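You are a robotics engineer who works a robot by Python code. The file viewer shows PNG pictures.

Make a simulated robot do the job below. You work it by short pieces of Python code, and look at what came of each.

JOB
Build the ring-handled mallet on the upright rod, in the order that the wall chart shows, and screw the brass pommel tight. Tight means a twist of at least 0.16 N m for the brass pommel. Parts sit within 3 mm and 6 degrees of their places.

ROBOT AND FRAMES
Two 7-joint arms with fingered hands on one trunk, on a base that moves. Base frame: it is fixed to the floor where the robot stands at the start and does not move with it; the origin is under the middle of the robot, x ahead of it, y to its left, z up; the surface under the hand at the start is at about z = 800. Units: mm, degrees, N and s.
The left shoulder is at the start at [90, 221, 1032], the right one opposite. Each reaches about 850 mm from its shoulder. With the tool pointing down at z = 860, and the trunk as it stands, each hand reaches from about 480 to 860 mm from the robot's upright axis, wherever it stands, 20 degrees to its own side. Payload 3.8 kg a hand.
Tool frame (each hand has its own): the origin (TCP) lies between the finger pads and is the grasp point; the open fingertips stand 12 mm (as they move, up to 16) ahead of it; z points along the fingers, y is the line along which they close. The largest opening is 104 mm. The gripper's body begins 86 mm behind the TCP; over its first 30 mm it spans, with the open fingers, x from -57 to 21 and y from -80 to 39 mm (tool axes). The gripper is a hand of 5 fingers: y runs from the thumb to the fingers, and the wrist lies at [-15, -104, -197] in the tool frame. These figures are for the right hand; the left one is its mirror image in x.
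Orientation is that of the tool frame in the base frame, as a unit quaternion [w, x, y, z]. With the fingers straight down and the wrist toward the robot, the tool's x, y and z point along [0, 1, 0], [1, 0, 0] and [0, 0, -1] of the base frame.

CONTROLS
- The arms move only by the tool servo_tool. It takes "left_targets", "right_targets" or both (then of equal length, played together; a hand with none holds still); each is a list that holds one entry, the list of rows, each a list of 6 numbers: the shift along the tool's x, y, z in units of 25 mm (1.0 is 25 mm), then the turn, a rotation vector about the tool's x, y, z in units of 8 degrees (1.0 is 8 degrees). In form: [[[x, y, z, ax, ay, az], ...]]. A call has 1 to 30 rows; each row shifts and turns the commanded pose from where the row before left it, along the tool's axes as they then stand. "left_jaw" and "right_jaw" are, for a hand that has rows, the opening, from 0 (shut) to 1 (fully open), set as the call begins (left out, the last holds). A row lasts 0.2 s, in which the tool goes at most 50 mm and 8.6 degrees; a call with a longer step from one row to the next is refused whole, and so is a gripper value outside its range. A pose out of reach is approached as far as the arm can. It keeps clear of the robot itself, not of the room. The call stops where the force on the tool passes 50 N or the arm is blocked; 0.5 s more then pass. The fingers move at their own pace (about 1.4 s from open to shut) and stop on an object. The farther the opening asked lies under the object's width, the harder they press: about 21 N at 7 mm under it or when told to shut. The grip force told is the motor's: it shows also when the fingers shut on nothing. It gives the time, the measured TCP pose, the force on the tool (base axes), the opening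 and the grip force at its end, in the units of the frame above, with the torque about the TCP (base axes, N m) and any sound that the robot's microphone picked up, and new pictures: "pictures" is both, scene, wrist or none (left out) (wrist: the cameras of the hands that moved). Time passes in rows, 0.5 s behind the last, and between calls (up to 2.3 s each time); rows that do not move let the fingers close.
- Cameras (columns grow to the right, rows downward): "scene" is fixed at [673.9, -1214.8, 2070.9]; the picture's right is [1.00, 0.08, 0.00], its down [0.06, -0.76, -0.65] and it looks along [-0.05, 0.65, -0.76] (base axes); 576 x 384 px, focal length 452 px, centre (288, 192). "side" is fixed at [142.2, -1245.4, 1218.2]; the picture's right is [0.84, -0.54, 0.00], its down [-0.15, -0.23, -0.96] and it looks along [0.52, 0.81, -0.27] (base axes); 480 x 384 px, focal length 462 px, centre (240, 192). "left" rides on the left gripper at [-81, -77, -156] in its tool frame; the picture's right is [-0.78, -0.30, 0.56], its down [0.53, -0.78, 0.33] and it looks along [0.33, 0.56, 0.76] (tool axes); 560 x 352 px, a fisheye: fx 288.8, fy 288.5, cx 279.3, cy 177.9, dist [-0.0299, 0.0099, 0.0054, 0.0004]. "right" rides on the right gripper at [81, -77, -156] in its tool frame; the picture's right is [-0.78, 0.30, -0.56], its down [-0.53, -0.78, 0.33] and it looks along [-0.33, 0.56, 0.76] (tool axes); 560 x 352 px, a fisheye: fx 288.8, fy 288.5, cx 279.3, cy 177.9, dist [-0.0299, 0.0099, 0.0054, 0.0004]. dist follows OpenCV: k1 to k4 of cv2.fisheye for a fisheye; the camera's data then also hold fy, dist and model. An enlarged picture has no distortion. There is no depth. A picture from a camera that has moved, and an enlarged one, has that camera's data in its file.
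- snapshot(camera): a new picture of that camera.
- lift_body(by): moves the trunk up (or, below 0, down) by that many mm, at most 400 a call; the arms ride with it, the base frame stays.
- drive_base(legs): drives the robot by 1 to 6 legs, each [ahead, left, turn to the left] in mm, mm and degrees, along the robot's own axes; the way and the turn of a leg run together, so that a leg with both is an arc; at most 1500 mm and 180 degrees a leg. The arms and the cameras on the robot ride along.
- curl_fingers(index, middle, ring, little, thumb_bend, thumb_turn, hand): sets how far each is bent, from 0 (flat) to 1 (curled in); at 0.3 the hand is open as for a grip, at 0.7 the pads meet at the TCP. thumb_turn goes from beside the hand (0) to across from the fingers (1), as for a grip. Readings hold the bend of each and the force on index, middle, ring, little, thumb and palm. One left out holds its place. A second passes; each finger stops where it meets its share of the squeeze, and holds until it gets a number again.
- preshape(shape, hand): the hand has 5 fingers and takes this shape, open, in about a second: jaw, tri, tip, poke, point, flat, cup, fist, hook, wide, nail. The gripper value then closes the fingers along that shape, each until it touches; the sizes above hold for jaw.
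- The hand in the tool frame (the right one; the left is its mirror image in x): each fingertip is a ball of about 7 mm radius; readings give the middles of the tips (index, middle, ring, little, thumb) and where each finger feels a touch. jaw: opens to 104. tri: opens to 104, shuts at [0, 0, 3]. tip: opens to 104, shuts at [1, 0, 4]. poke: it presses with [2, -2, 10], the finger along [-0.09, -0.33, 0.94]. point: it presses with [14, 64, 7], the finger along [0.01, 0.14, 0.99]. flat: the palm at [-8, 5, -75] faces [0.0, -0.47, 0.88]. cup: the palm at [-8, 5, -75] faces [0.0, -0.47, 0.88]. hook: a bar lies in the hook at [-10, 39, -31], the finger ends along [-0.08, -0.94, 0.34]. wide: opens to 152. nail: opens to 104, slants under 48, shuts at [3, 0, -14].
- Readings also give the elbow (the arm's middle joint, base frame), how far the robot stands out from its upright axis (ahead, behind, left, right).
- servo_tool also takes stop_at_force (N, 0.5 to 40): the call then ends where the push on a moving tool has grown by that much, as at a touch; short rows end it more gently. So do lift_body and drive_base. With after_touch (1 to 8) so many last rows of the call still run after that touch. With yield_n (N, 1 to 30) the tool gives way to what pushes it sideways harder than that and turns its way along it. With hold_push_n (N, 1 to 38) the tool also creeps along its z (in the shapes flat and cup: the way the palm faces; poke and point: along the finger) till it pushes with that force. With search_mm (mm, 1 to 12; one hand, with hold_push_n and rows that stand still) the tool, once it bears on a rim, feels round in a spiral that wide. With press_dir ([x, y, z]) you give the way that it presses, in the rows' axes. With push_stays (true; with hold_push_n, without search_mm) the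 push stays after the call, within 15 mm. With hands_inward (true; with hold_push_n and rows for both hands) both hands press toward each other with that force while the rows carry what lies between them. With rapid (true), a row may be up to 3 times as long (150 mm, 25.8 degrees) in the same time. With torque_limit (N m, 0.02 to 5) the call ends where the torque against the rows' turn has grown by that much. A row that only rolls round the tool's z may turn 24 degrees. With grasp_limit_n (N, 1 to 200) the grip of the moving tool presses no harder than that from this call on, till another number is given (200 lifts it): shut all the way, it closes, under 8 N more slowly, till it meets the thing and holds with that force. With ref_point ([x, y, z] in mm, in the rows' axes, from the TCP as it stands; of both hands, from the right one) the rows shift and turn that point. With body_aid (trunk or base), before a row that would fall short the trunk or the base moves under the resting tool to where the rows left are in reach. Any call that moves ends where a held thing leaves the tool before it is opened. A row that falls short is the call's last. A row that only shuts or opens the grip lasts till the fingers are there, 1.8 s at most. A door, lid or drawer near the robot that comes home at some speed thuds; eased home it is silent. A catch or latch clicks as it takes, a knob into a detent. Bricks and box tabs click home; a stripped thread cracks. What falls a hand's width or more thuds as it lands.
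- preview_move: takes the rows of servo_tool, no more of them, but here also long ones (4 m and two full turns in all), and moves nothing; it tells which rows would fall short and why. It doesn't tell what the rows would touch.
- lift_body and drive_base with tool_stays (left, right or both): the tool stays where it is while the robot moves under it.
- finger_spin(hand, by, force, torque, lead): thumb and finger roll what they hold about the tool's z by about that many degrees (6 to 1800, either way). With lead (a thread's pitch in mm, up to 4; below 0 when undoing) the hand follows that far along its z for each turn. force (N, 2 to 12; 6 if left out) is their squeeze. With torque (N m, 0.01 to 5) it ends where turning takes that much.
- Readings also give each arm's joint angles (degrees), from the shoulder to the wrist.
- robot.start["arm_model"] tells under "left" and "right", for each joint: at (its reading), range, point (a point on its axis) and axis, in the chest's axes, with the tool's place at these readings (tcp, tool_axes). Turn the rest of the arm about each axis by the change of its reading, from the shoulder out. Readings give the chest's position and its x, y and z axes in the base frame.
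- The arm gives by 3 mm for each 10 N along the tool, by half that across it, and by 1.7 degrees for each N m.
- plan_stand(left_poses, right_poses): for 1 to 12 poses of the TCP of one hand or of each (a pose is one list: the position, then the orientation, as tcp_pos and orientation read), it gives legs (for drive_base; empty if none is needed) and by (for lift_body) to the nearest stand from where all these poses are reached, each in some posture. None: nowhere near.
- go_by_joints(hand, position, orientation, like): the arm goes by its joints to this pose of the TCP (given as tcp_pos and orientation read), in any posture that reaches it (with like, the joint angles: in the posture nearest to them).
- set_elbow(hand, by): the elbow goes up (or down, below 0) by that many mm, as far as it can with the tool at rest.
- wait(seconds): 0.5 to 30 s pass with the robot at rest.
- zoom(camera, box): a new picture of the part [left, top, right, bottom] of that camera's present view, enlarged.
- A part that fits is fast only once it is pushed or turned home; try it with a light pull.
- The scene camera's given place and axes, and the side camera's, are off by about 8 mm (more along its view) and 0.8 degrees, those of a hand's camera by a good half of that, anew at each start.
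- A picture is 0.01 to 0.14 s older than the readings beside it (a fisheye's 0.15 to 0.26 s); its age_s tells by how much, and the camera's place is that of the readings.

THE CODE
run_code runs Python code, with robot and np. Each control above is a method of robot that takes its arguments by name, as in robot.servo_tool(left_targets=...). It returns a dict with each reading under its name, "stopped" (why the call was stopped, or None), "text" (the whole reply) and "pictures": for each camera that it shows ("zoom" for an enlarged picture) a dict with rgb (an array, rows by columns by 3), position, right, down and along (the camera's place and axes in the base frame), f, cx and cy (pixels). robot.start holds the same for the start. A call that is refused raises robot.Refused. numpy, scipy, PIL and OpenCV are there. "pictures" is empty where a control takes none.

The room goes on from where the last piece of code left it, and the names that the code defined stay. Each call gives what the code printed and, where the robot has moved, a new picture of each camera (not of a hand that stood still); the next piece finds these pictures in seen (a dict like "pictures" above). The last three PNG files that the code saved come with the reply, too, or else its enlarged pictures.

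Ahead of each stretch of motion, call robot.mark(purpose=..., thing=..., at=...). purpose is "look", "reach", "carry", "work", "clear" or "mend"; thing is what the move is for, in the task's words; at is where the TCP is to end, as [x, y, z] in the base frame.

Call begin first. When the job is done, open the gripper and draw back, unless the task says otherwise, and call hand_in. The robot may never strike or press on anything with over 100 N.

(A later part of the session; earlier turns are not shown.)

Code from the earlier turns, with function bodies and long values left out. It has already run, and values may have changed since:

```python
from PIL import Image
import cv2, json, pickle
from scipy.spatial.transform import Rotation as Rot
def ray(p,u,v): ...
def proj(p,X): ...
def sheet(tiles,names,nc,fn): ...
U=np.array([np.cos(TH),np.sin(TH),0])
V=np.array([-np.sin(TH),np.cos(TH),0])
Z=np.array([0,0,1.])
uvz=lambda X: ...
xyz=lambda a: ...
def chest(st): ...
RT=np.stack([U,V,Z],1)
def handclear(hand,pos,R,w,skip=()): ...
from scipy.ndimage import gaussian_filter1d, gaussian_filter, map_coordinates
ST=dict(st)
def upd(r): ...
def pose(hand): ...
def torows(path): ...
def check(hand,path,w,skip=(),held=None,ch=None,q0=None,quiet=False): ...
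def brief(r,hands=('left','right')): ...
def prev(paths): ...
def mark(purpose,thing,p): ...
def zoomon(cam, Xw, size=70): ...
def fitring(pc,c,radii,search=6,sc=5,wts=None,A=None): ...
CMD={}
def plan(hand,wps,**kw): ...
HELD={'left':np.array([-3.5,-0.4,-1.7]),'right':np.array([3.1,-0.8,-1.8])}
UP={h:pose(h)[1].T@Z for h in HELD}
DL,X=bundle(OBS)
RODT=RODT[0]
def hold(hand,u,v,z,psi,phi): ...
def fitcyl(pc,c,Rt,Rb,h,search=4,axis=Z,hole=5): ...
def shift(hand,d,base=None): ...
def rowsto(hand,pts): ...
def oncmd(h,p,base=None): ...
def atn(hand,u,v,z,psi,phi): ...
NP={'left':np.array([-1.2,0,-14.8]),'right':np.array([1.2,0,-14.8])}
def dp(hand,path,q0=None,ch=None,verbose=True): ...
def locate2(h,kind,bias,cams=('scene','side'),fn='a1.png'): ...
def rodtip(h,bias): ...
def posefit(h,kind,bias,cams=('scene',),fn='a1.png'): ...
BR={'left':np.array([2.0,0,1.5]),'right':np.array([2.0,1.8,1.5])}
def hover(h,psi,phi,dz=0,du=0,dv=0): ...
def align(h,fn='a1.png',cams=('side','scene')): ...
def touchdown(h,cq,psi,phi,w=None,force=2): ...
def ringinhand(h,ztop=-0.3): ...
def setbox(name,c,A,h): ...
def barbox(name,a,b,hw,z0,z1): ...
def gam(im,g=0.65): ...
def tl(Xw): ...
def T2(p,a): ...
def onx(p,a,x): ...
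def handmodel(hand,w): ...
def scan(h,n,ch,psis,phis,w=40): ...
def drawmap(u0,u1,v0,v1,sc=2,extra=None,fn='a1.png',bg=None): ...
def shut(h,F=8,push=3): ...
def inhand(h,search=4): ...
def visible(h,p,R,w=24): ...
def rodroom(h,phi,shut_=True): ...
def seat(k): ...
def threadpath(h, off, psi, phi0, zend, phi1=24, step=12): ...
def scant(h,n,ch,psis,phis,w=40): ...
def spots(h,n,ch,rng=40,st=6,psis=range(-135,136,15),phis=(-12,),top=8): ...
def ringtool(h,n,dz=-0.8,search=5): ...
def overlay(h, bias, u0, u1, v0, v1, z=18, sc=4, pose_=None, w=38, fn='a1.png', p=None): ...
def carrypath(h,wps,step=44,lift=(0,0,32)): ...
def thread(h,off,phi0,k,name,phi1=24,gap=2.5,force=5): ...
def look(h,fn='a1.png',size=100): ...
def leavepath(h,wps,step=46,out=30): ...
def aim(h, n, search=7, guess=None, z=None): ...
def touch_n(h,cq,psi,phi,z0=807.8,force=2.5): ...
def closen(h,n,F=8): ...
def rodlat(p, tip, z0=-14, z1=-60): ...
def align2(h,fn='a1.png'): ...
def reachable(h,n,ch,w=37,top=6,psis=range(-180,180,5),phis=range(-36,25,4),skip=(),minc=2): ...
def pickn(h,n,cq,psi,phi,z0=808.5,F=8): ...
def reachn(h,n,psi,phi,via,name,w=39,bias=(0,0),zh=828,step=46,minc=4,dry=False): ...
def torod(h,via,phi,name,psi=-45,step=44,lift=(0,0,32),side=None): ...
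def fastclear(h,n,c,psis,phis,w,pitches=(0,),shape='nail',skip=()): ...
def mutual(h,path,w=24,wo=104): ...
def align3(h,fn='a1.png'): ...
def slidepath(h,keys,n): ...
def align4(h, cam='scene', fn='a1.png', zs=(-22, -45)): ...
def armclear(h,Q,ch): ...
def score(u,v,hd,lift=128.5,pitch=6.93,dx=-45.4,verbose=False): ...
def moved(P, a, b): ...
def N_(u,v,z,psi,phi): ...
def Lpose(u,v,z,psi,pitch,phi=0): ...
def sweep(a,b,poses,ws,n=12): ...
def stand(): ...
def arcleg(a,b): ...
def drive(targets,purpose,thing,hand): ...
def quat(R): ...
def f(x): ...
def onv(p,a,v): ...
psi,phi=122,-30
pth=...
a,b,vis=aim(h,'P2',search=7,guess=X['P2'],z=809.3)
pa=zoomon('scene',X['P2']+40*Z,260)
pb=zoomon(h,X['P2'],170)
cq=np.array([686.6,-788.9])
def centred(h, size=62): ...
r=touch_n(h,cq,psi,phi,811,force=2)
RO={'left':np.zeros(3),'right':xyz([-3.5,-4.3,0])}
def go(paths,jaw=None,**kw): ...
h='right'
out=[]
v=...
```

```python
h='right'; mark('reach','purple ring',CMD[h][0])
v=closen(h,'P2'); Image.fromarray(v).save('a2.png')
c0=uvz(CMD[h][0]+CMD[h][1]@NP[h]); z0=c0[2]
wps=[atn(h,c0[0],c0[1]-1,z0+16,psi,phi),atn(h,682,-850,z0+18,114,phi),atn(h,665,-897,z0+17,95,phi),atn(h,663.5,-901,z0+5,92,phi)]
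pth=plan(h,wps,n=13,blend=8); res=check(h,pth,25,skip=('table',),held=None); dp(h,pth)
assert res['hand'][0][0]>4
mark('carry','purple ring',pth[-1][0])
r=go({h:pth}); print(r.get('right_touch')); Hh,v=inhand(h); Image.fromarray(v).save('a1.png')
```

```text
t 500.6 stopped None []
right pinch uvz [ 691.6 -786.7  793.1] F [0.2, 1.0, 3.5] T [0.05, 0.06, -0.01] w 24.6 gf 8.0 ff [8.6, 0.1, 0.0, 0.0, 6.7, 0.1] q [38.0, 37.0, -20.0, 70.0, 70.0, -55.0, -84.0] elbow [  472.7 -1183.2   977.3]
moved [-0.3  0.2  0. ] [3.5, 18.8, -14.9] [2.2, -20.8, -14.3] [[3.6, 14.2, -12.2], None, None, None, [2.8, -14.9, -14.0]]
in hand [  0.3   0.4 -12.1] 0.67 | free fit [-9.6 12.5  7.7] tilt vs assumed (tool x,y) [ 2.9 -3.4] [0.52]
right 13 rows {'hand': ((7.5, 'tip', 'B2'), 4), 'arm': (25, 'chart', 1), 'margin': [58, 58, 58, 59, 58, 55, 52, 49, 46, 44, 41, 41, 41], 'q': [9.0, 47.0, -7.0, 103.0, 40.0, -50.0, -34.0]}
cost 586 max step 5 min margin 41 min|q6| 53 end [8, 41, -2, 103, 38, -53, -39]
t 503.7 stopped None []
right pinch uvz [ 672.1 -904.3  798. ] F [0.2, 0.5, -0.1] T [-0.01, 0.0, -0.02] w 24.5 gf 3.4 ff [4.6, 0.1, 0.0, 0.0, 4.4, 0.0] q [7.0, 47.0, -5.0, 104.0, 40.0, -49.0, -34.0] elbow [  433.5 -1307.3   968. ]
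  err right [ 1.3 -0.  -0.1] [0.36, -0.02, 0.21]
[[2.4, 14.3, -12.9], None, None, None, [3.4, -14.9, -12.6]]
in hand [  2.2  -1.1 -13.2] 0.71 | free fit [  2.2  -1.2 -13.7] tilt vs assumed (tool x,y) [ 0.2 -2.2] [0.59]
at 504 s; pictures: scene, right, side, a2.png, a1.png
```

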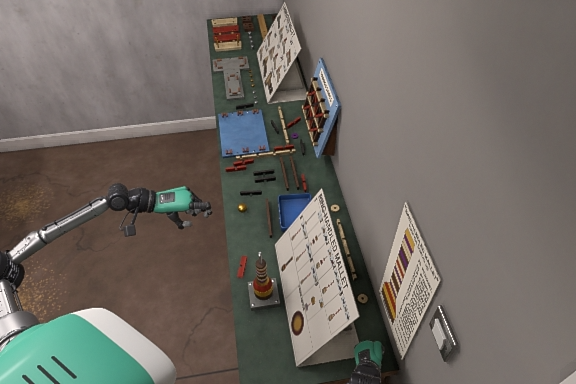

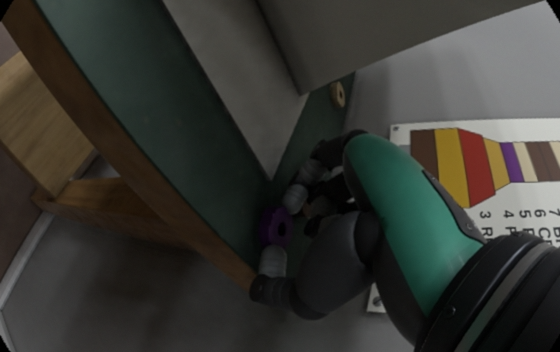

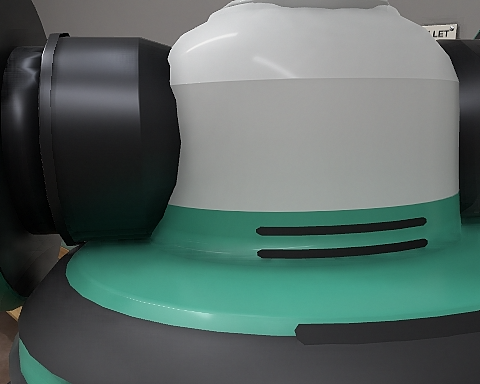

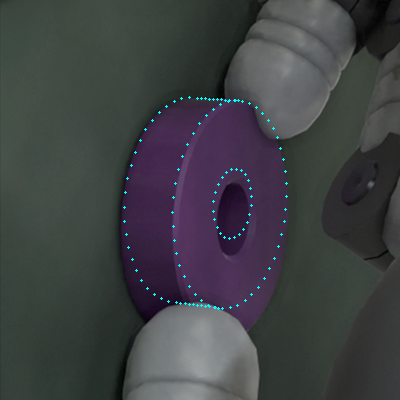

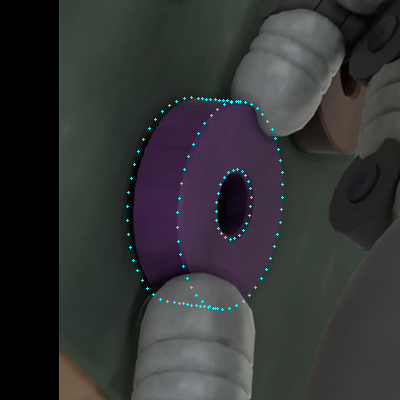

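```python
def regrip(h,n,psi,phi0,phi1,name):
    c=uvz(CMD[h][0]+CMD[h][1]@HELD[h]); z0=uvz(CMD[h][0]+CMD[h][1]@NP[h])[2]; p1=shift(h,[0,0,1.8])
    pth=[CMD[h]]+plan(h,[atn(h,c[0],c[1],z0+2.2,psi,phi1)],n=max(2,int(abs(phi1-phi0)/8)+2),start=p1)+[atn(h,c[0],c[1],z0+2.2-2*k,psi,phi1) for k in range(1,4)]
    mark('reach',name,pth[-1][0]); r=go({h:pth},{h:35},stop_at_force=2); print(r.get(h+'_touch'),uvz(CMD[h][0]+CMD[h][1]@NP[h]))
    tch=r.get(h+'_touch') or [None]*5; assert all(t is None for t in tch[1:4]) and abs(uvz(CMD[h][0]+CMD[h][1]@NP[h])[2]-z0)<3.9
    dx,ex,v=centred(h)
    if abs(dx)>1.5: go({h:[CMD[h],(CMD[h][0]+ex*dx+0.3*Z,CMD[h][1])]})
    return closen(h,n)
h='right'; HELD[h]=Hh
pth=rowsto(h,[shift(h,[0,0,-z]) for z in (2.5,4.5,6.5,8.5)]); mark('carry','purple ring',pth[-1][0])
r=go({h:pth},stop_at_force=1.5); print(r.get('right_touch'),uvz(CMD[h][0]+CMD[h][1]@NP[h]))
v=regrip(h,'P2',94,-30,-3,'purple ring'); Image.fromarray(v).save('a1.png')
```

```text
t 504.9 stopped stopped in row 3 (right hand): the force on the tool changed by as much as was asked; the commanded pose now lies on the row's line, as far along as the tool got []
right pinch uvz [ 671.5 -903.6  794.9] F [0.5, -1.0, 1.4] T [0.0, -0.02, -0.02] w 24.7 gf 4.1 ff [4.7, 0.0, 0.0, 0.0, 4.9, 0.0] q [7.0, 47.0, -6.0, 103.0, 40.0, -49.0, -34.0] elbow [  436.2 -1304.3   968. ]
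  err right [0.7 0.7 5.3] [0.25, -0.01, 0.18]
[[2.6, 14.3, -14.0], None, None, None, [2.4, -15.5, -14.7]] [ 663.5 -901.   810.1]
t 507.5 stopped stopped in row 9 (right hand): the force on the tool changed by as much as was asked; the commanded pose now lies on the row's line, as far along as the tool got []
right pinch uvz [ 663.8 -904.7  789.7] F [0.3, -0.7, 1.2] T [0.0, 0.01, 0.04] w 35.4 gf 0.1 ff [1.1, 0.0, 0.0, 0.0, 0.0, 0.0] q [22.0, 46.0, -8.0, 84.0, 70.0, -66.0, -45.0] elbow [  465.3 -1261.3   978.6]
  err right [0.8 0.3 1.8] [-0.13, 0.11, 0.21]
[[4.9, 20.6, -6.6], None, None, None, None] [ 663.8 -901.5  808.1]
in hand [  1.5   0.  -13.2] 0.93 | free fit [  1.7  -0.3 -13.9] tilt vs assumed (tool x,y) [0.6 0.1] [0.77]
off along x -0.4 along y 0.6
t 509.2 stopped None []
right pinch uvz [ 663.6 -905.1  790.3] F [-0.5, -1.3, 3.6] T [0.0, -0.01, -0.01] w 24.3 gf 8.4 ff [10.2, 0.0, 0.0, 0.1, 9.5, 0.0] q [22.0, 46.0, -8.0, 84.0, 70.0, -66.0, -45.0] elbow [  465.3 -1261.3   978.6]
moved [-0.3 -0.3  0.6] [3.0, 19.0, -13.8] [1.6, -21.1, -15.5] [[3.4, 14.0, -10.4], None, None, None, [2.4, -14.5, -11.7]]
in hand [  2.1  -0.3 -13.2] 0.88 | free fit [  1.8   0.2 -12.8] tilt vs assumed (tool x,y) [1.6 0.5] [0.66]
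at 509 s; pictures: scene, right, side, a1.png
```

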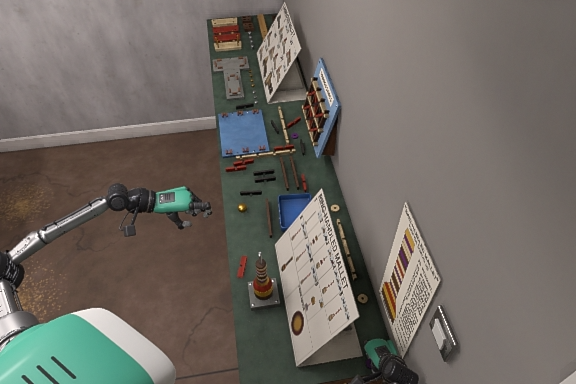

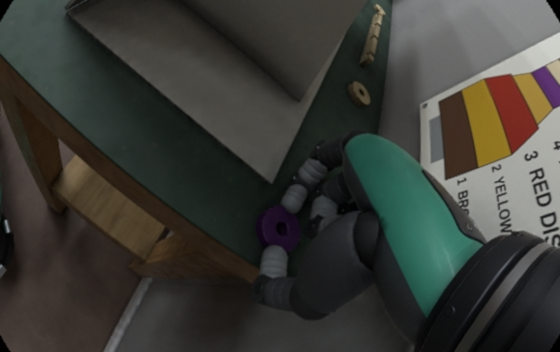

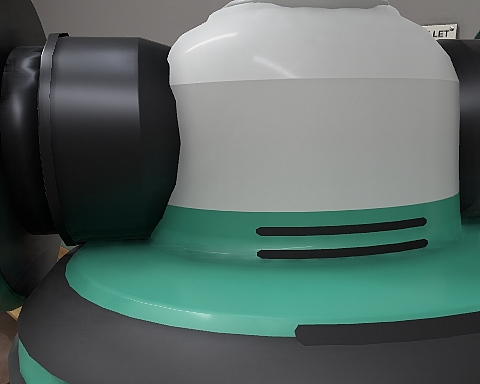

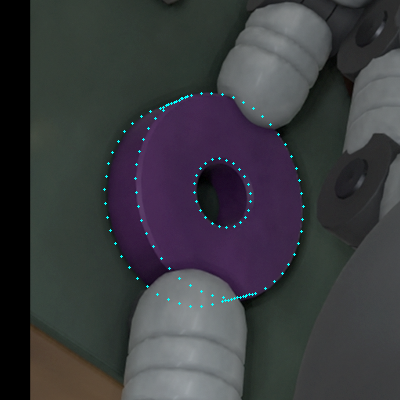

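```python
h='right'; phi=-3; BR[h]=np.array([0,0,1.5])
def show(h,pth,w=24,skip=()):
    Q=dp(h,pth); ch=chest(ST)
    for (p,R),q in zip(pth[1:],Q if Q is not None else [None]*99): print(np.round(uvz(p+R@NP[h])),handclear(h,p,R,w,skip+('table',)),None if q is None else (np.round(q).astype(int).tolist(),int(armclear(h,[q],ch)[0])))
end=[hover(h,100,phi,22,8,-70),hover(h,100,phi,16,1,-8),hover(h,100,phi,10)]
pA=carrypath(h,[hold(h,645,-925,900,80,phi),hold(h,610,-952,930,76,phi),hold(h,470,-950,985,80,phi)]+end,lift=(-3,-4,30),step=44); show(h,pA); prev({h:pA})
pB=carrypath(h,[hold(h,648,-912,900,72,phi),hold(h,645,-912,1085,72,phi),hold(h,560,-870,1095,80,phi)]+end,lift=(-3,-3,30),step=44); show(h,pB); prev({h:pB})
```

```text
cost 3725 max step 11 min margin 2 min|q6| 69 end [69, 10, -36, 87, 48, -93, -2]
[ 663. -902.  814.] (10.8, 'idx', 'B2') ([23, 43, -5, 84, 66, -70, -46], 26)
[ 662. -904.  824.] (12.5, 'wrist', 'wall') ([22, 41, -1, 86, 64, -73, -46], 27)
[ 660. -906.  839.] (14.9, 'curl', 'chart') ([22, 39, 2, 88, 62, -76, -45], 30)
[ 655. -913.  862.] (18.4, 'curl', 'chart') ([20, 38, 6, 94, 58, -79, -38], 44)
[ 645. -925.  898.] (26.4, 'curl', 'chart') ([17, 37, 11, 104, 53, -84, -27], 68)
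[ 618. -946.  924.] (43.7, 'palm', 'board') ([12, 35, 17, 114, 51, -89, -21], 93)
[ 581. -952.  943.] (26.5, 'idx', 'board') ([9, 34, 18, 123, 50, -93, -16], 125)
[ 541. -951.  959.] (16.2, 'idx', 'board') ([8, 33, 18, 131, 51, -97, -11], 161)
[ 500. -951.  975.] (45.0, 'curl', 'board') ([8, 33, 16, 138, 51, -100, -6], 200)
[ 467. -940.  990.] (62.6, 'curl', 'board') ([11, 34, 11, 142, 51, -103, 0], 215)
[ 455. -901. 1006.] (62.0, 'curl', 'board') ([22, 36, 0, 138, 52, -103, 4], 199)
[ 444. -862. 1021.] (69.4, 'curl', 'strut-794') ([33, 36, -10, 132, 52, -102, 7], 177)
[ 432. -823. 1036.] (79.1, 'curl', 'strut-794') ([43, 33, -18, 126, 53, -102, 7], 167)
[ 420. -784. 1052.] (87.3, 'idx', 'rod') ([52, 29, -25, 119, 53, -101, 7], 153)
[ 409. -745. 1067.] (60.6, 'idx', 'rod') ([59, 25, -30, 111, 54, -100, 5], 134)
[ 398. -705. 1079.] (39.2, 'idx', 'rod') ([65, 19, -33, 101, 53, -98, 2], 124)
[ 393. -662. 1075.] (23.7, 'tip', 'rod') ([68, 13, -36, 92, 49, -95, 0], 124)
[ 392. -647. 1071.] (21.2, 'tip', 'rod') ([69, 11, -36, 88, 48, -93, -1], 125)
[ 391. -642. 1068.] (21.2, 'tip', 'rod') ([69, 10, -36, 87, 48, -93, -2], 125)
preview: every row is in reach
right fingertips at the last pose, as now bent (base frame): [[526.0, -515.0, 1066.0], [544.0, -531.0, 1109.0], [560.0, -527.0, 1117.0], [570.0, -524.0, 1123.0], [543.0, -551.0, 1067.0]]
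cost 1625 max step 11 min margin 15 min|q6| 67 end [71, 12, -39, 87, 51, -91, 0]
[ 663. -902.  814.] (10.8, 'idx', 'B2') ([23, 46, -8, 84, 69, -67, -45], 26)
[ 662. -903.  824.] (12.5, 'wrist', 'wall') ([23, 46, -7, 85, 69, -68, -44], 27)
[ 661. -905.  838.] (14.5, 'curl', 'chart') ([23, 48, -7, 88, 70, -69, -41], 30)
[ 658. -906.  853.] (15.6, 'curl', 'chart') ([21, 46, -3, 92, 65, -71, -35], 41)
[ 653. -909.  877.] (18.1, 'curl', 'chart') ([18, 46, 1, 99, 59, -73, -23], 60)
[ 649. -912.  901.] (21.3, 'curl', 'chart') ([18, 45, 4, 104, 53, -77, -13], 78)
[ 647. -912.  942.] (22.4, 'curl', 'chart') ([21, 47, 4, 107, 54, -81, -10], 68)
[ 647. -912.  985.] (22.4, 'palm', 'board') ([27, 49, 3, 107, 57, -87, -7], 66)
[ 646. -912. 1028.] (23.8, 'curl', 'chart') ([34, 50, 2, 107, 59, -92, -5], 67)
[ 645. -912. 1071.] (24.5, 'palm', 'switch') ([42, 52, -1, 106, 62, -96, -4], 68)
[ 620. -900. 1089.] (24.2, 'tip', 'board') ([47, 53, -5, 108, 65, -97, -1], 89)
[ 582. -881. 1094.] (25.5, 'tip', 'board') ([49, 50, -8, 112, 65, -99, 2], 120)
[ 547. -857. 1095.] (48.5, 'curl', 'board') ([52, 47, -13, 114, 64, -100, 4], 129)
[ 516. -827. 1092.] (58.9, 'curl', 'board') ([56, 42, -19, 113, 63, -100, 5], 131)
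[ 485. -797. 1089.] (78.8, 'curl', 'board') ([59, 37, -24, 112, 61, -99, 6], 140)
[ 455. -767. 1086.] (102.1, 'idx', 'rod') ([62, 32, -28, 110, 59, -99, 6], 143)
[ 424. -737. 1083.] (67.3, 'idx', 'rod') ([64, 26, -31, 106, 56, -98, 4], 130)
[ 399. -704. 1079.] (39.2, 'idx', 'rod') ([67, 22, -36, 101, 56, -96, 4], 124)
[ 393. -662. 1075.] (23.7, 'tip', 'rod') ([70, 15, -39, 92, 53, -93, 1], 122)
[ 392. -647. 1071.] (21.2, 'tip', 'rod') ([71, 13, -39, 88, 51, -91, 0], 123)
[ 391. -642. 1068.] (21.2, 'tip', 'rod') ([71, 12, -39, 87, 51, -91, 0], 124)
preview: every row is in reach
right fingertips at the last pose, as now bent (base frame): [[526.0, -515.0, 1066.0], [544.0, -531.0, 1109.0], [560.0, -527.0, 1117.0], [570.0, -524.0, 1123.0], [543.0, -551.0, 1067.0]]
at 509 s; pictures: scene, side
```

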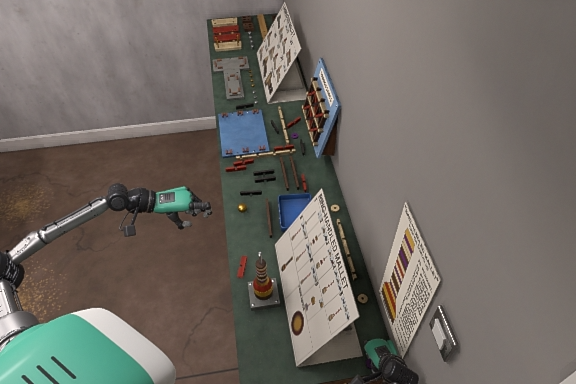

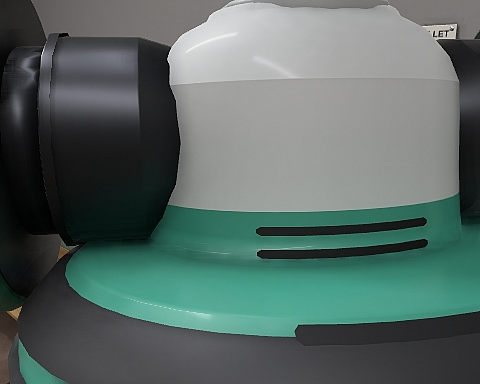

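```python
import inspect
print([np.round(uvz(p+R@NP['right'])).tolist() for p,R in pB])
res=check('right',pB[1:],24); dp('right',pB); r=prev({'right':pB})
print(np.linalg.norm(pB[0][0]-CMD['right'][0]))
```

```text
[[664.0, -902.0, 808.0], [663.0, -902.0, 814.0], [662.0, -903.0, 824.0], [661.0, -905.0, 838.0], [658.0, -906.0, 853.0], [653.0, -909.0, 877.0], [649.0, -912.0, 901.0], [647.0, -912.0, 942.0], [647.0, -912.0, 985.0], [646.0, -912.0, 1028.0], [645.0, -912.0, 1071.0], [620.0, -900.0, 1089.0], [582.0, -881.0, 1094.0], [547.0, -857.0, 1095.0], [516.0, -827.0, 1092.0], [485.0, -797.0, 1089.0], [455.0, -767.0, 1086.0], [424.0, -737.0, 1083.0], [399.0, -704.0, 1079.0], [393.0, -662.0, 1075.0], [392.0, -647.0, 1071.0], [391.0, -642.0, 1068.0]]
right 20 rows {'hand': ((11.9, 'wrist', 'wall'), 1), 'arm': (27, 'wall', 1), 'margin': [46, 46, 46, 44, 39, 36, 30, 23, 16, 12, 13, 12, 12, 12, 13, 14, 17, 22, 23, 24], 'q': [71.0, 12.0, -39.0, 87.0, 51.0, -91.0, -0.0]}
cost 1625 max step 11 min margin 15 min|q6| 67 end [71, 12, -39, 87, 51, -91, 0]
preview: every row is in reach
right fingertips at the last pose, as now bent (base frame): [[526.0, -515.0, 1066.0], [544.0, -531.0, 1109.0], [560.0, -527.0, 1117.0], [570.0, -524.0, 1123.0], [543.0, -551.0, 1067.0]]
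0.0
at 509 s; pictures: scene, side
```

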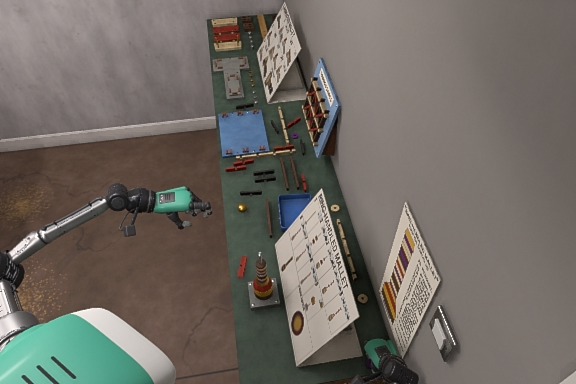

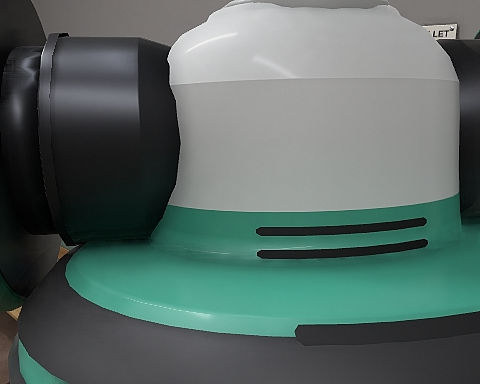

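```python
mark('carry','purple ring',pB[-1][0]); r=go({'right':pB}); print(r.get('right_touch'))
cc=CMD['right'][0]+CMD['right'][1]@HELD['right']; print(uvz(cc))
ph=zoomon('right',cc-15*Z,110); pl=zoomon('left',cc-15*Z,110); ps=zoomon('scene',cc-15*Z,110)
sheet([cv2.resize(gam(ph['rgb'],.8),(400,400)),cv2.resize(gam(pl['rgb'],.8),(400,400)),cv2.resize(gam(ps['rgb'],.8),(600,400))[:,100:500]],['right','left','scene'],3,'a1.png')
```

```text
t 514.5 stopped None []
right pinch uvz [ 390.7 -647.4 1049. ] F [0.2, -1.0, 0.2] T [0.0, 0.03, -0.02] w 23.8 gf 7.4 ff [7.4, 0.0, 0.0, 0.0, 7.4, 0.1] q [72.0, 16.0, -42.0, 89.0, 54.0, -89.0, 3.0] elbow [  462.5 -1021.   1070.1]
  err right [ 0.6 -2.1 -0.6] [0.29, -0.06, -0.07]
[[2.1, 14.3, -12.7], None, None, None, [2.0, -14.3, -12.1]]
[ 390.7 -641.8 1066.7]
at 515 s; pictures: scene, right, side, a1.png
```

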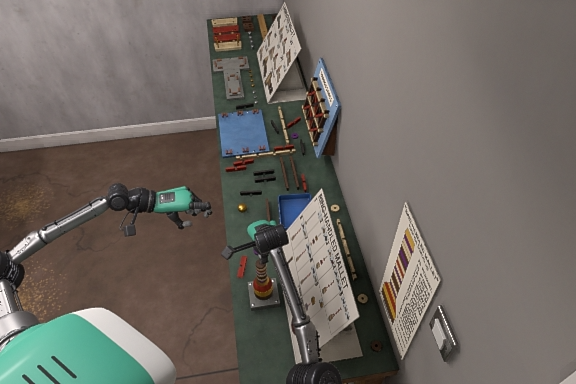

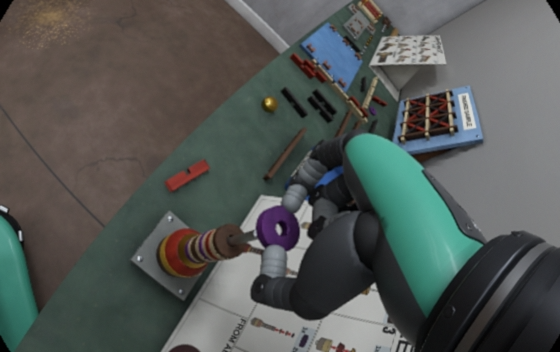

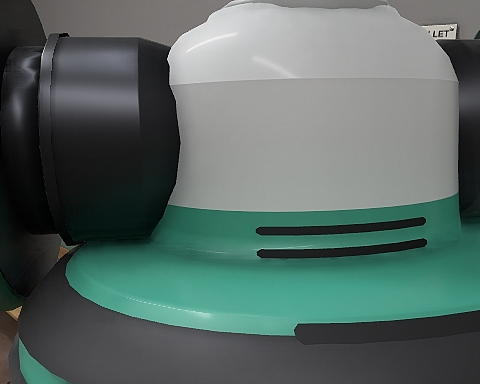

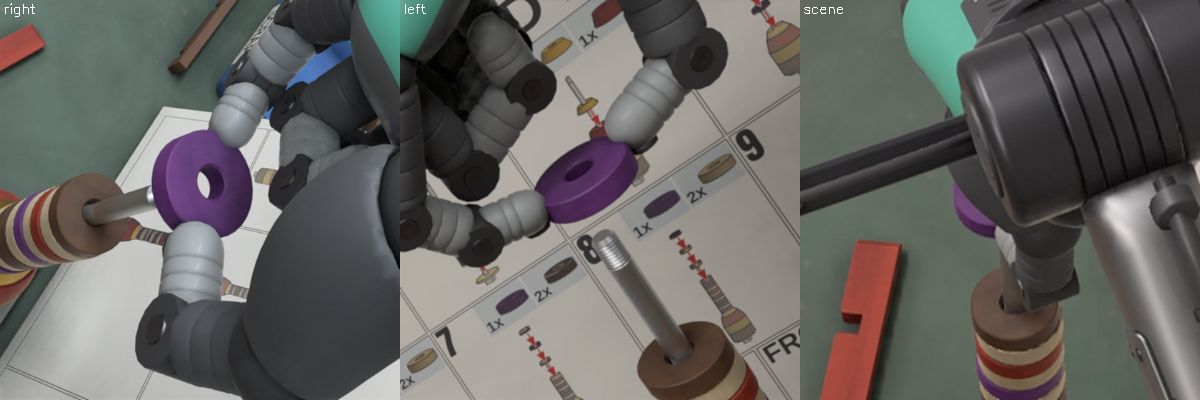

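```python
h='right'
pl=zoomon('left',cc-22*Z,90); print(uvz(pl['position']),pl['rgb'].shape,pl['f'])
cuv,s1,v1=fitcyl(pl,cc+xyz([0,0,0]),15,15,8.2,8)
lat_l,e_l,v3l,s3l=rodlat(pl,RODT,-12,-38)
print('left rod lateral vs map',lat_l,uvz(e_l),s3l)
im=gam(pl['rgb'],.8).copy()
tipL=RODT+lat_l*e_l
for dz in (0,-10,-20,-30):
    a=proj(pl,tipL+dz*Z); cv2.circle(im,tuple(int(x) for x in a),2,(0,255,255),-1)
# top of stack
st=xyz([390.7,-641.8,seat(14)])+lat_l*e_l
c_,s_,vs=fitring(pl,st,[4.9,14.8],search=8); print('stack top',uvz(c_),uvz(st),s_)
ph=oncmd(h,zoomon(h,cc-22*Z,105)); c2,s2,v2=fitring(ph,cc,[4.9,14.8],search=4)
lat,e2,v3,s3=rodlat(ph,c2-15*Z,-28,-55); print('right',lat,uvz(e2),s3,uvz(c2))
sheet([cv2.resize(im,(400,400)),v1,v3l,cv2.resize(vs,(400,400)),cv2.resize(v2,(400,400)),v3],['left','ring','rod','stack','r ring','r rod'],3,'a1.png')
Image.fromarray(im).save('a2.png')
```

```text
[ 100.8 -642.7 1209.5] (560, 560, 3) 1718.8
left rod lateral vs map 0.09999999999996412 [-0.  1.  0.] 0.9539694933165339
stack top [ 393.9 -641.7  990.5] [ 390.7 -641.7  990.5] 0.6451167479006437
right 0.4999999999999627 [-0.8  0.6  0. ] 0.8629301477685503 [ 390.4 -641.7 1066.7]
at 515 s; pictures: a1.png, a2.png
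```

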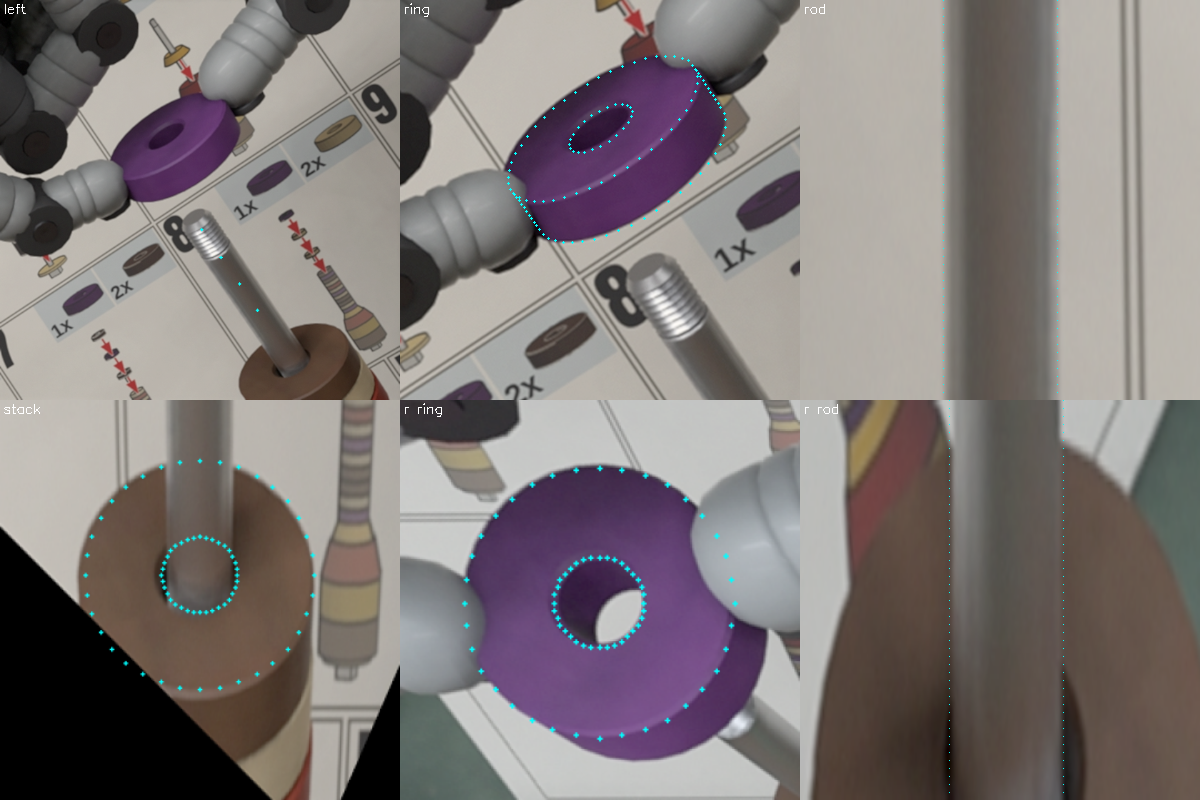

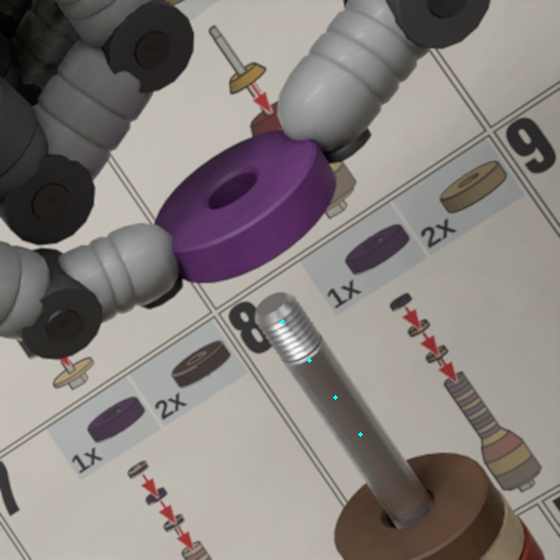

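```python
def align5(tipz=None,fn='a1.png',zs=(-22,-50)):
    h='right'; cc=CMD[h][0]+CMD[h][1]@HELD[h]
    pl=zoomon('left',cc-18*Z,80)
    lat_l,e_l,v3l,s3l=rodlat(pl,RODT,-12,-24); tip0=RODT+lat_l*e_l
    tuv,st_,vt=fitcyl(pl,tip0+3*Z,3.0,4,2,5,hole=2.9)
    cuv,s1,v1=fitcyl(pl,cc+3*Z,15,15,8.2,8)
    def onrange(uv):
        o,d=ray(pl,*uv); dh=np.array([d[0],d[1],0]); t=((RODT-o)@dh)/(dh@dh); return o+t*d,d
    qt,_=onrange(tuv); q,d=onrange(cuv); dh=np.array([d[0],d[1],0]); a1=(q-tip0)@e_l
    ph=oncmd(h,zoomon(h,cc-22*Z,105)); c_,s2,v2=fitring(ph,cc,[4.9,14.8],search=4)
    lat,e2,v3,s3=rodlat(ph,c_-15*Z,*zs)
    x=np.linalg.solve([[e_l@U,e_l@V],[e2@U,e2@V]],[a1,-lat]); along=(x[0]*U+x[1]*V)@dh/(dh@dh); zt=qt[2] if tipz is None else tipz
    off=np.array([x[0],x[1],(q+along*d)[2]-4.1-zt])
    print('ring middle - tip',off,'left',round(a1,2),'right',round(-lat,2),'tip in left frame',uvz(qt),uvz(tip0),'scores',np.round([s1,st_,s2,s3,s3l],2),'bias',uvz(RODT+xyz(off)+4.1*Z-cc))
    sheet([v1,vt,v3l,cv2.resize(v2,(400,400)),v3],['ring','tip','rod left','ring right','rod right'],3,fn); return off
off=align5(zs=(-28,-55))
o,d=ray(pl,275,303); dh=np.array([d[0],d[1],0]); print(uvz(o+d*((RODT-o)@dh)/(dh@dh)))
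```

```text
ring middle - tip [-3.9 -5.8 21.3] left -5.76 right -0.5 tip in left frame [ 390.7 -641.7 1047.5] [ 390.7 -641.7 1043. ] scores [0.7 0.8 0.9 0.9 1. ] bias [-3.9 -5.8  1.7]
[ 390.7 -642.4 1047.1]
at 515 s; pictures: a1.png
```

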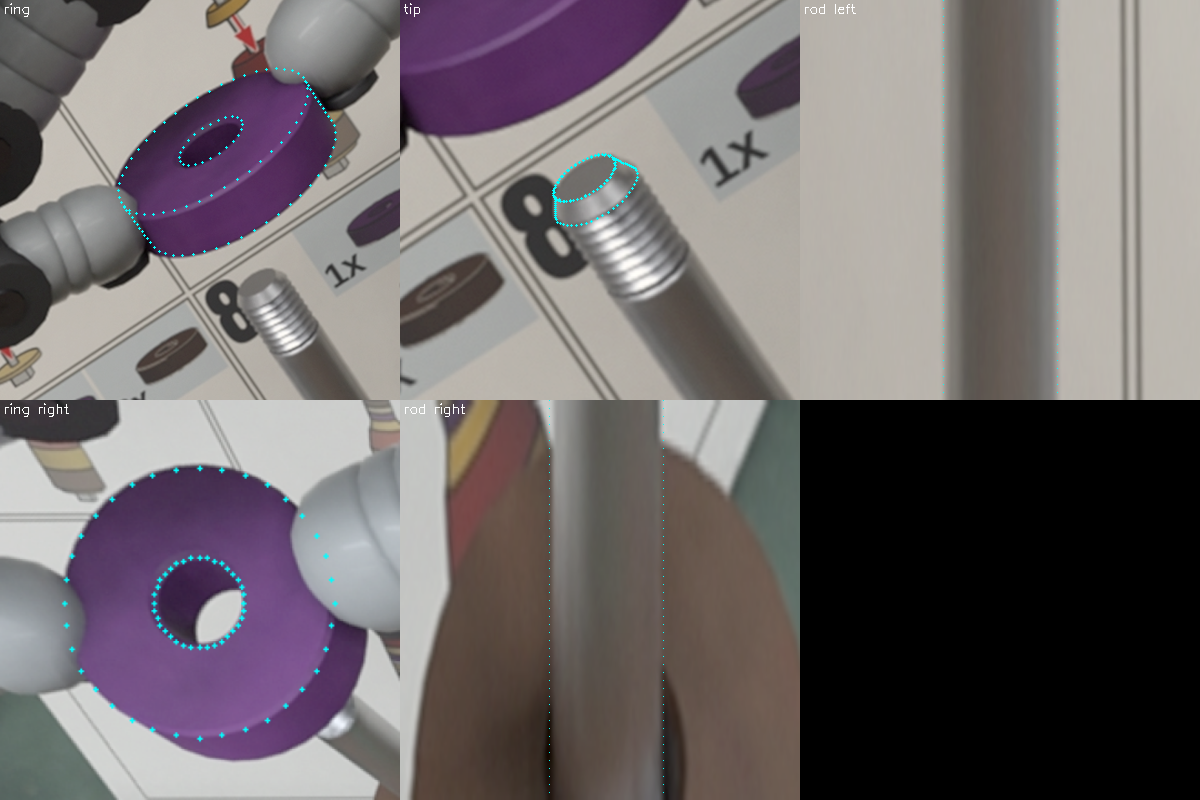

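```python
p,R=CMD['right']; d=xyz([3.7,5.5,-9.5]); pth=[CMD['right'],(p+d*np.array([.7,.7,.5]),R),(p+d,R)]
mark('carry','purple ring',pth[-1][0]); r=go({'right':pth})
BR['right']=np.array([-3.7,-5.5,1.7])
off=align5(zs=(-22,-45))
```

```text
t 515.3 stopped None []
right pinch uvz [ 395.4 -642.9 1039. ] F [-0.2, -0.3, -0.6] T [-0.02, 0.02, -0.02] w 23.8 gf 7.5 ff [7.5, 0.0, 0.0, 0.1, 7.4, 0.0] q [72.0, 15.0, -43.0, 88.0, 53.0, -88.0, 2.0] elbow [  460.5 -1022.3  1066. ]
  err right [ 1.6 -3.1 -1.1] [0.29, 0.06, -0.07]
ring middle - tip [-8.9 -1.1 17.6] left -1.03 right 6.3 tip in left frame [ 390.7 -641.9 1047.7] [ 390.7 -641.9 1043. ] scores [0.7 0.7 0.9 0.9 1. ] bias [-12.6  -6.6   7.5]
at 515 s; pictures: scene, right, side, a1.png
```

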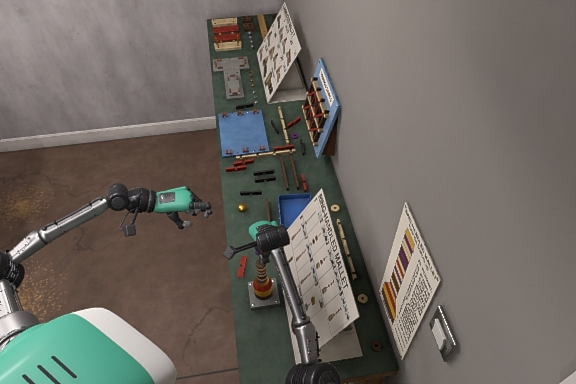

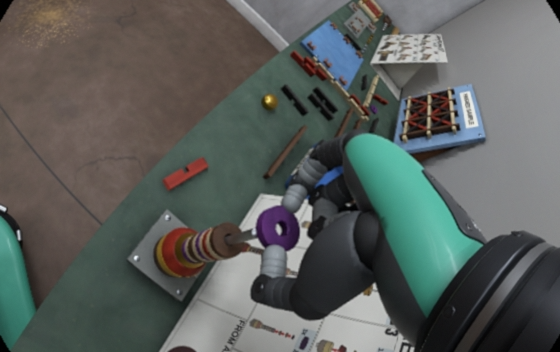

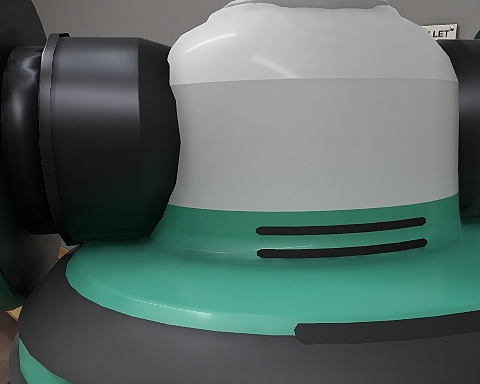

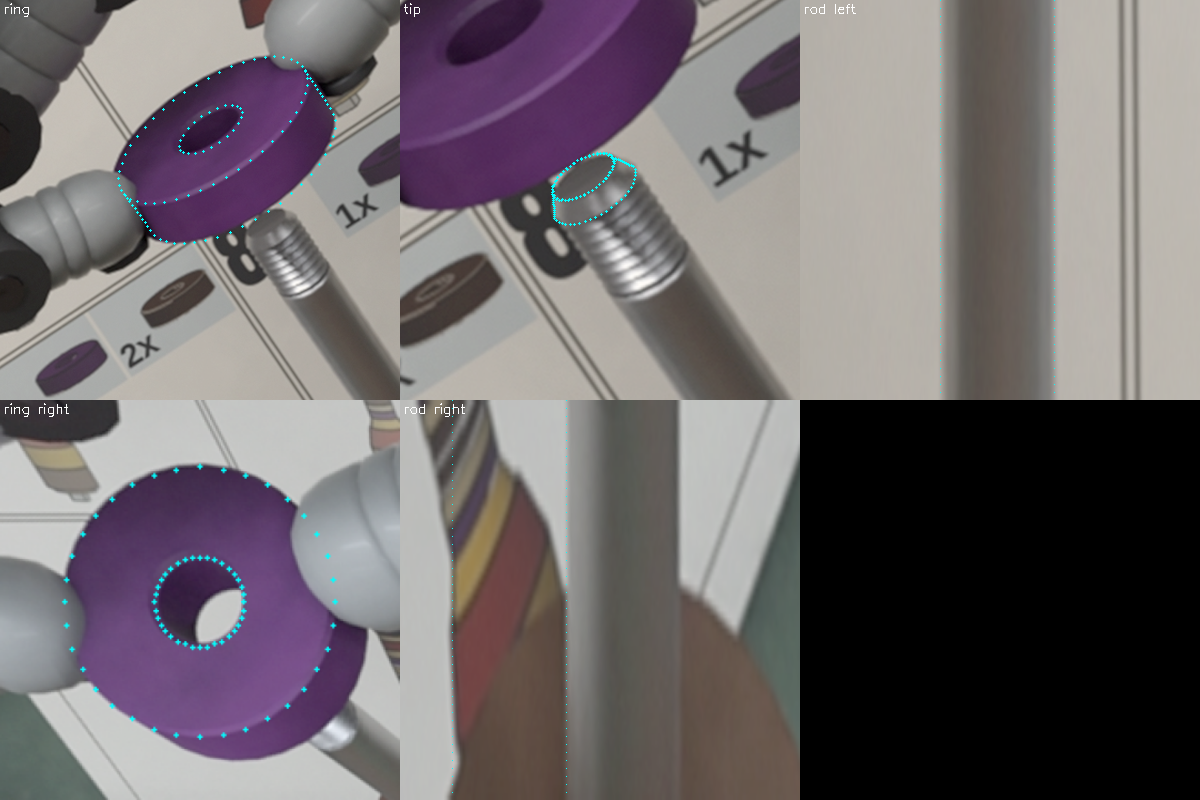

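```python
def rodlat(p,tip,z0=-14,z1=-60,lim=4.5):
    d=tip-p['position']; d[2]=0; d/=np.linalg.norm(d); e=np.cross(Z,d); s=np.arange(-14,14.01,.1); z=np.linspace(z0,z1,60)
    P=tip+s[None,:,None]*e+z[:,None,None]*Z; uv=proj(p,P.reshape(-1,3)).reshape(len(z),len(s),2).astype(np.float32)
    im=cv2.remap(p['rgb'],uv[...,0],uv[...,1],cv2.INTER_CUBIC); f=np.log(im.astype(float)+12)
    g=np.sqrt(sum(gaussian_filter(f[...,k],(1,2),order=(0,1))**2 for k in range(3))); g=np.tanh(g/0.05).mean(0); sc=g[:-80]+g[80:]; sc[np.abs(s[:-80]+4)>lim]=0; k=int(sc.argmax())
    vis=cv2.resize(gam(im,.7),(400,400))
    for a in (k,k+80): vis[::8,int(a*400/len(s))]=(0,255,255)
    return s[k]+4,e,vis,sc.max()/2
off=align5(zs=(-22,-45))
L,ph_=threadpath('right',off,0,-3,seat(15)+2.5,9); pth=rowsto('right',L); res=check('right',pth,24,skip=('rod','stack')); prev({'right':pth}); print(ph_,seat(15))
```

```text
ring middle - tip [ 1.4 -1.  12.7] left -1.03 right -1.7 tip in left frame [ 390.7 -641.8 1047.5] [ 390.7 -641.9 1043. ] scores [0.7 0.7 0.9 0.9 1. ] bias [-2.3 -6.5  2.6]
right 9 rows {'hand': ((91.5, 'curl', 'strut-542'), 9), 'arm': (96, 'board', 9), 'margin': [27, 28, 28, 28, 28, 29, 30, 31, 31], 'q': [64.0, 14.0, -39.0, 81.0, 57.0, -83.0, -2.0]}
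preview: every row is in reach
right fingertips at the last pose, as now bent (base frame): [[527.0, -508.0, 997.0], [553.0, -520.0, 1041.0], [569.0, -515.0, 1045.0], [581.0, -511.0, 1048.0], [545.0, -544.0, 999.0]]
8.707142857142856 998.7
at 515 s; pictures: scene, side, a1.png
```

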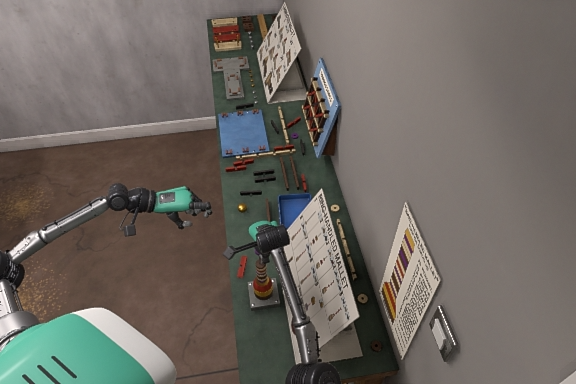

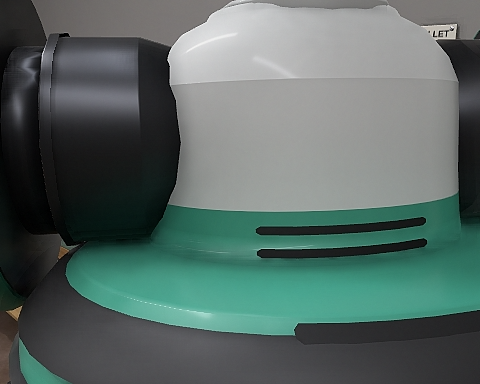

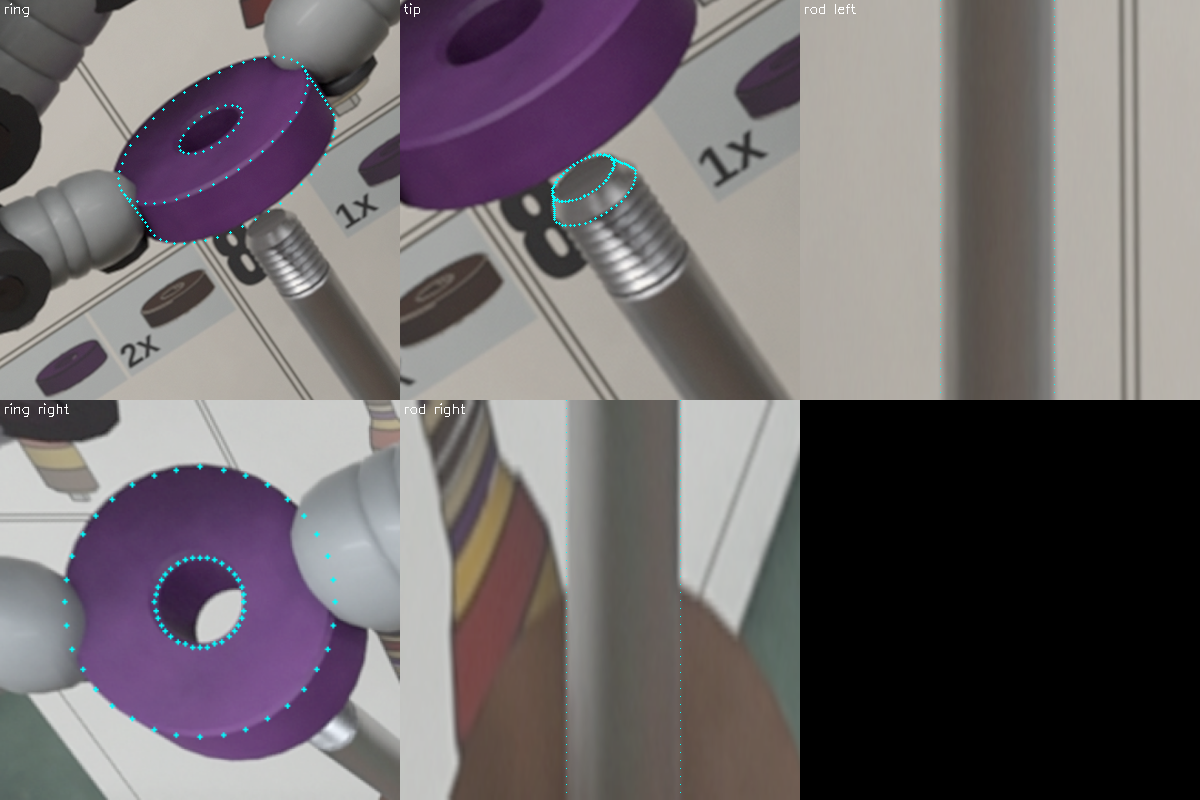

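```python
BR['right']=np.array([-2.3,-6.5,2.6])
r=thread('right',off,-3,15,'purple ring',phi1=9,gap=1.5)
cc=CMD['right'][0]+CMD['right'][1]@HELD['right']+xyz(BR['right'])
ph=zoomon('right',cc,110); pl=zoomon('left',cc,110)
sheet([cv2.resize(gam(ph['rgb'],.8),(400,400)),cv2.resize(gam(pl['rgb'],.8),(400,400))],['right','left'],2,'a1.png')
```

```text
t 518.3 stopped None []
right pinch uvz [ 390.9 -641.2  980.6] F [0.3, 0.1, -0.2] T [0.02, 0.01, -0.01] w 23.9 gf 7.4 ff [7.1, 0.1, 0.1, 0.0, 7.5, 0.1] q [64.0, 15.0, -40.0, 83.0, 59.0, -83.0, -1.0] elbow [  450.2 -1032.8  1034.9]
  err right [ 1.9 -1.8  0.3] [-0.0, 0.05, -0.0]
[3.1, 19.0, -13.6] [1.6, -21.1, -15.5] [[1.8, 14.3, -13.7], None, None, None, [2.5, -14.8, -12.9]] ring top [ 393.1 -635.3  997.6] lean 8.742857142857142
at 518 s; pictures: scene, right, side, a1.png
```

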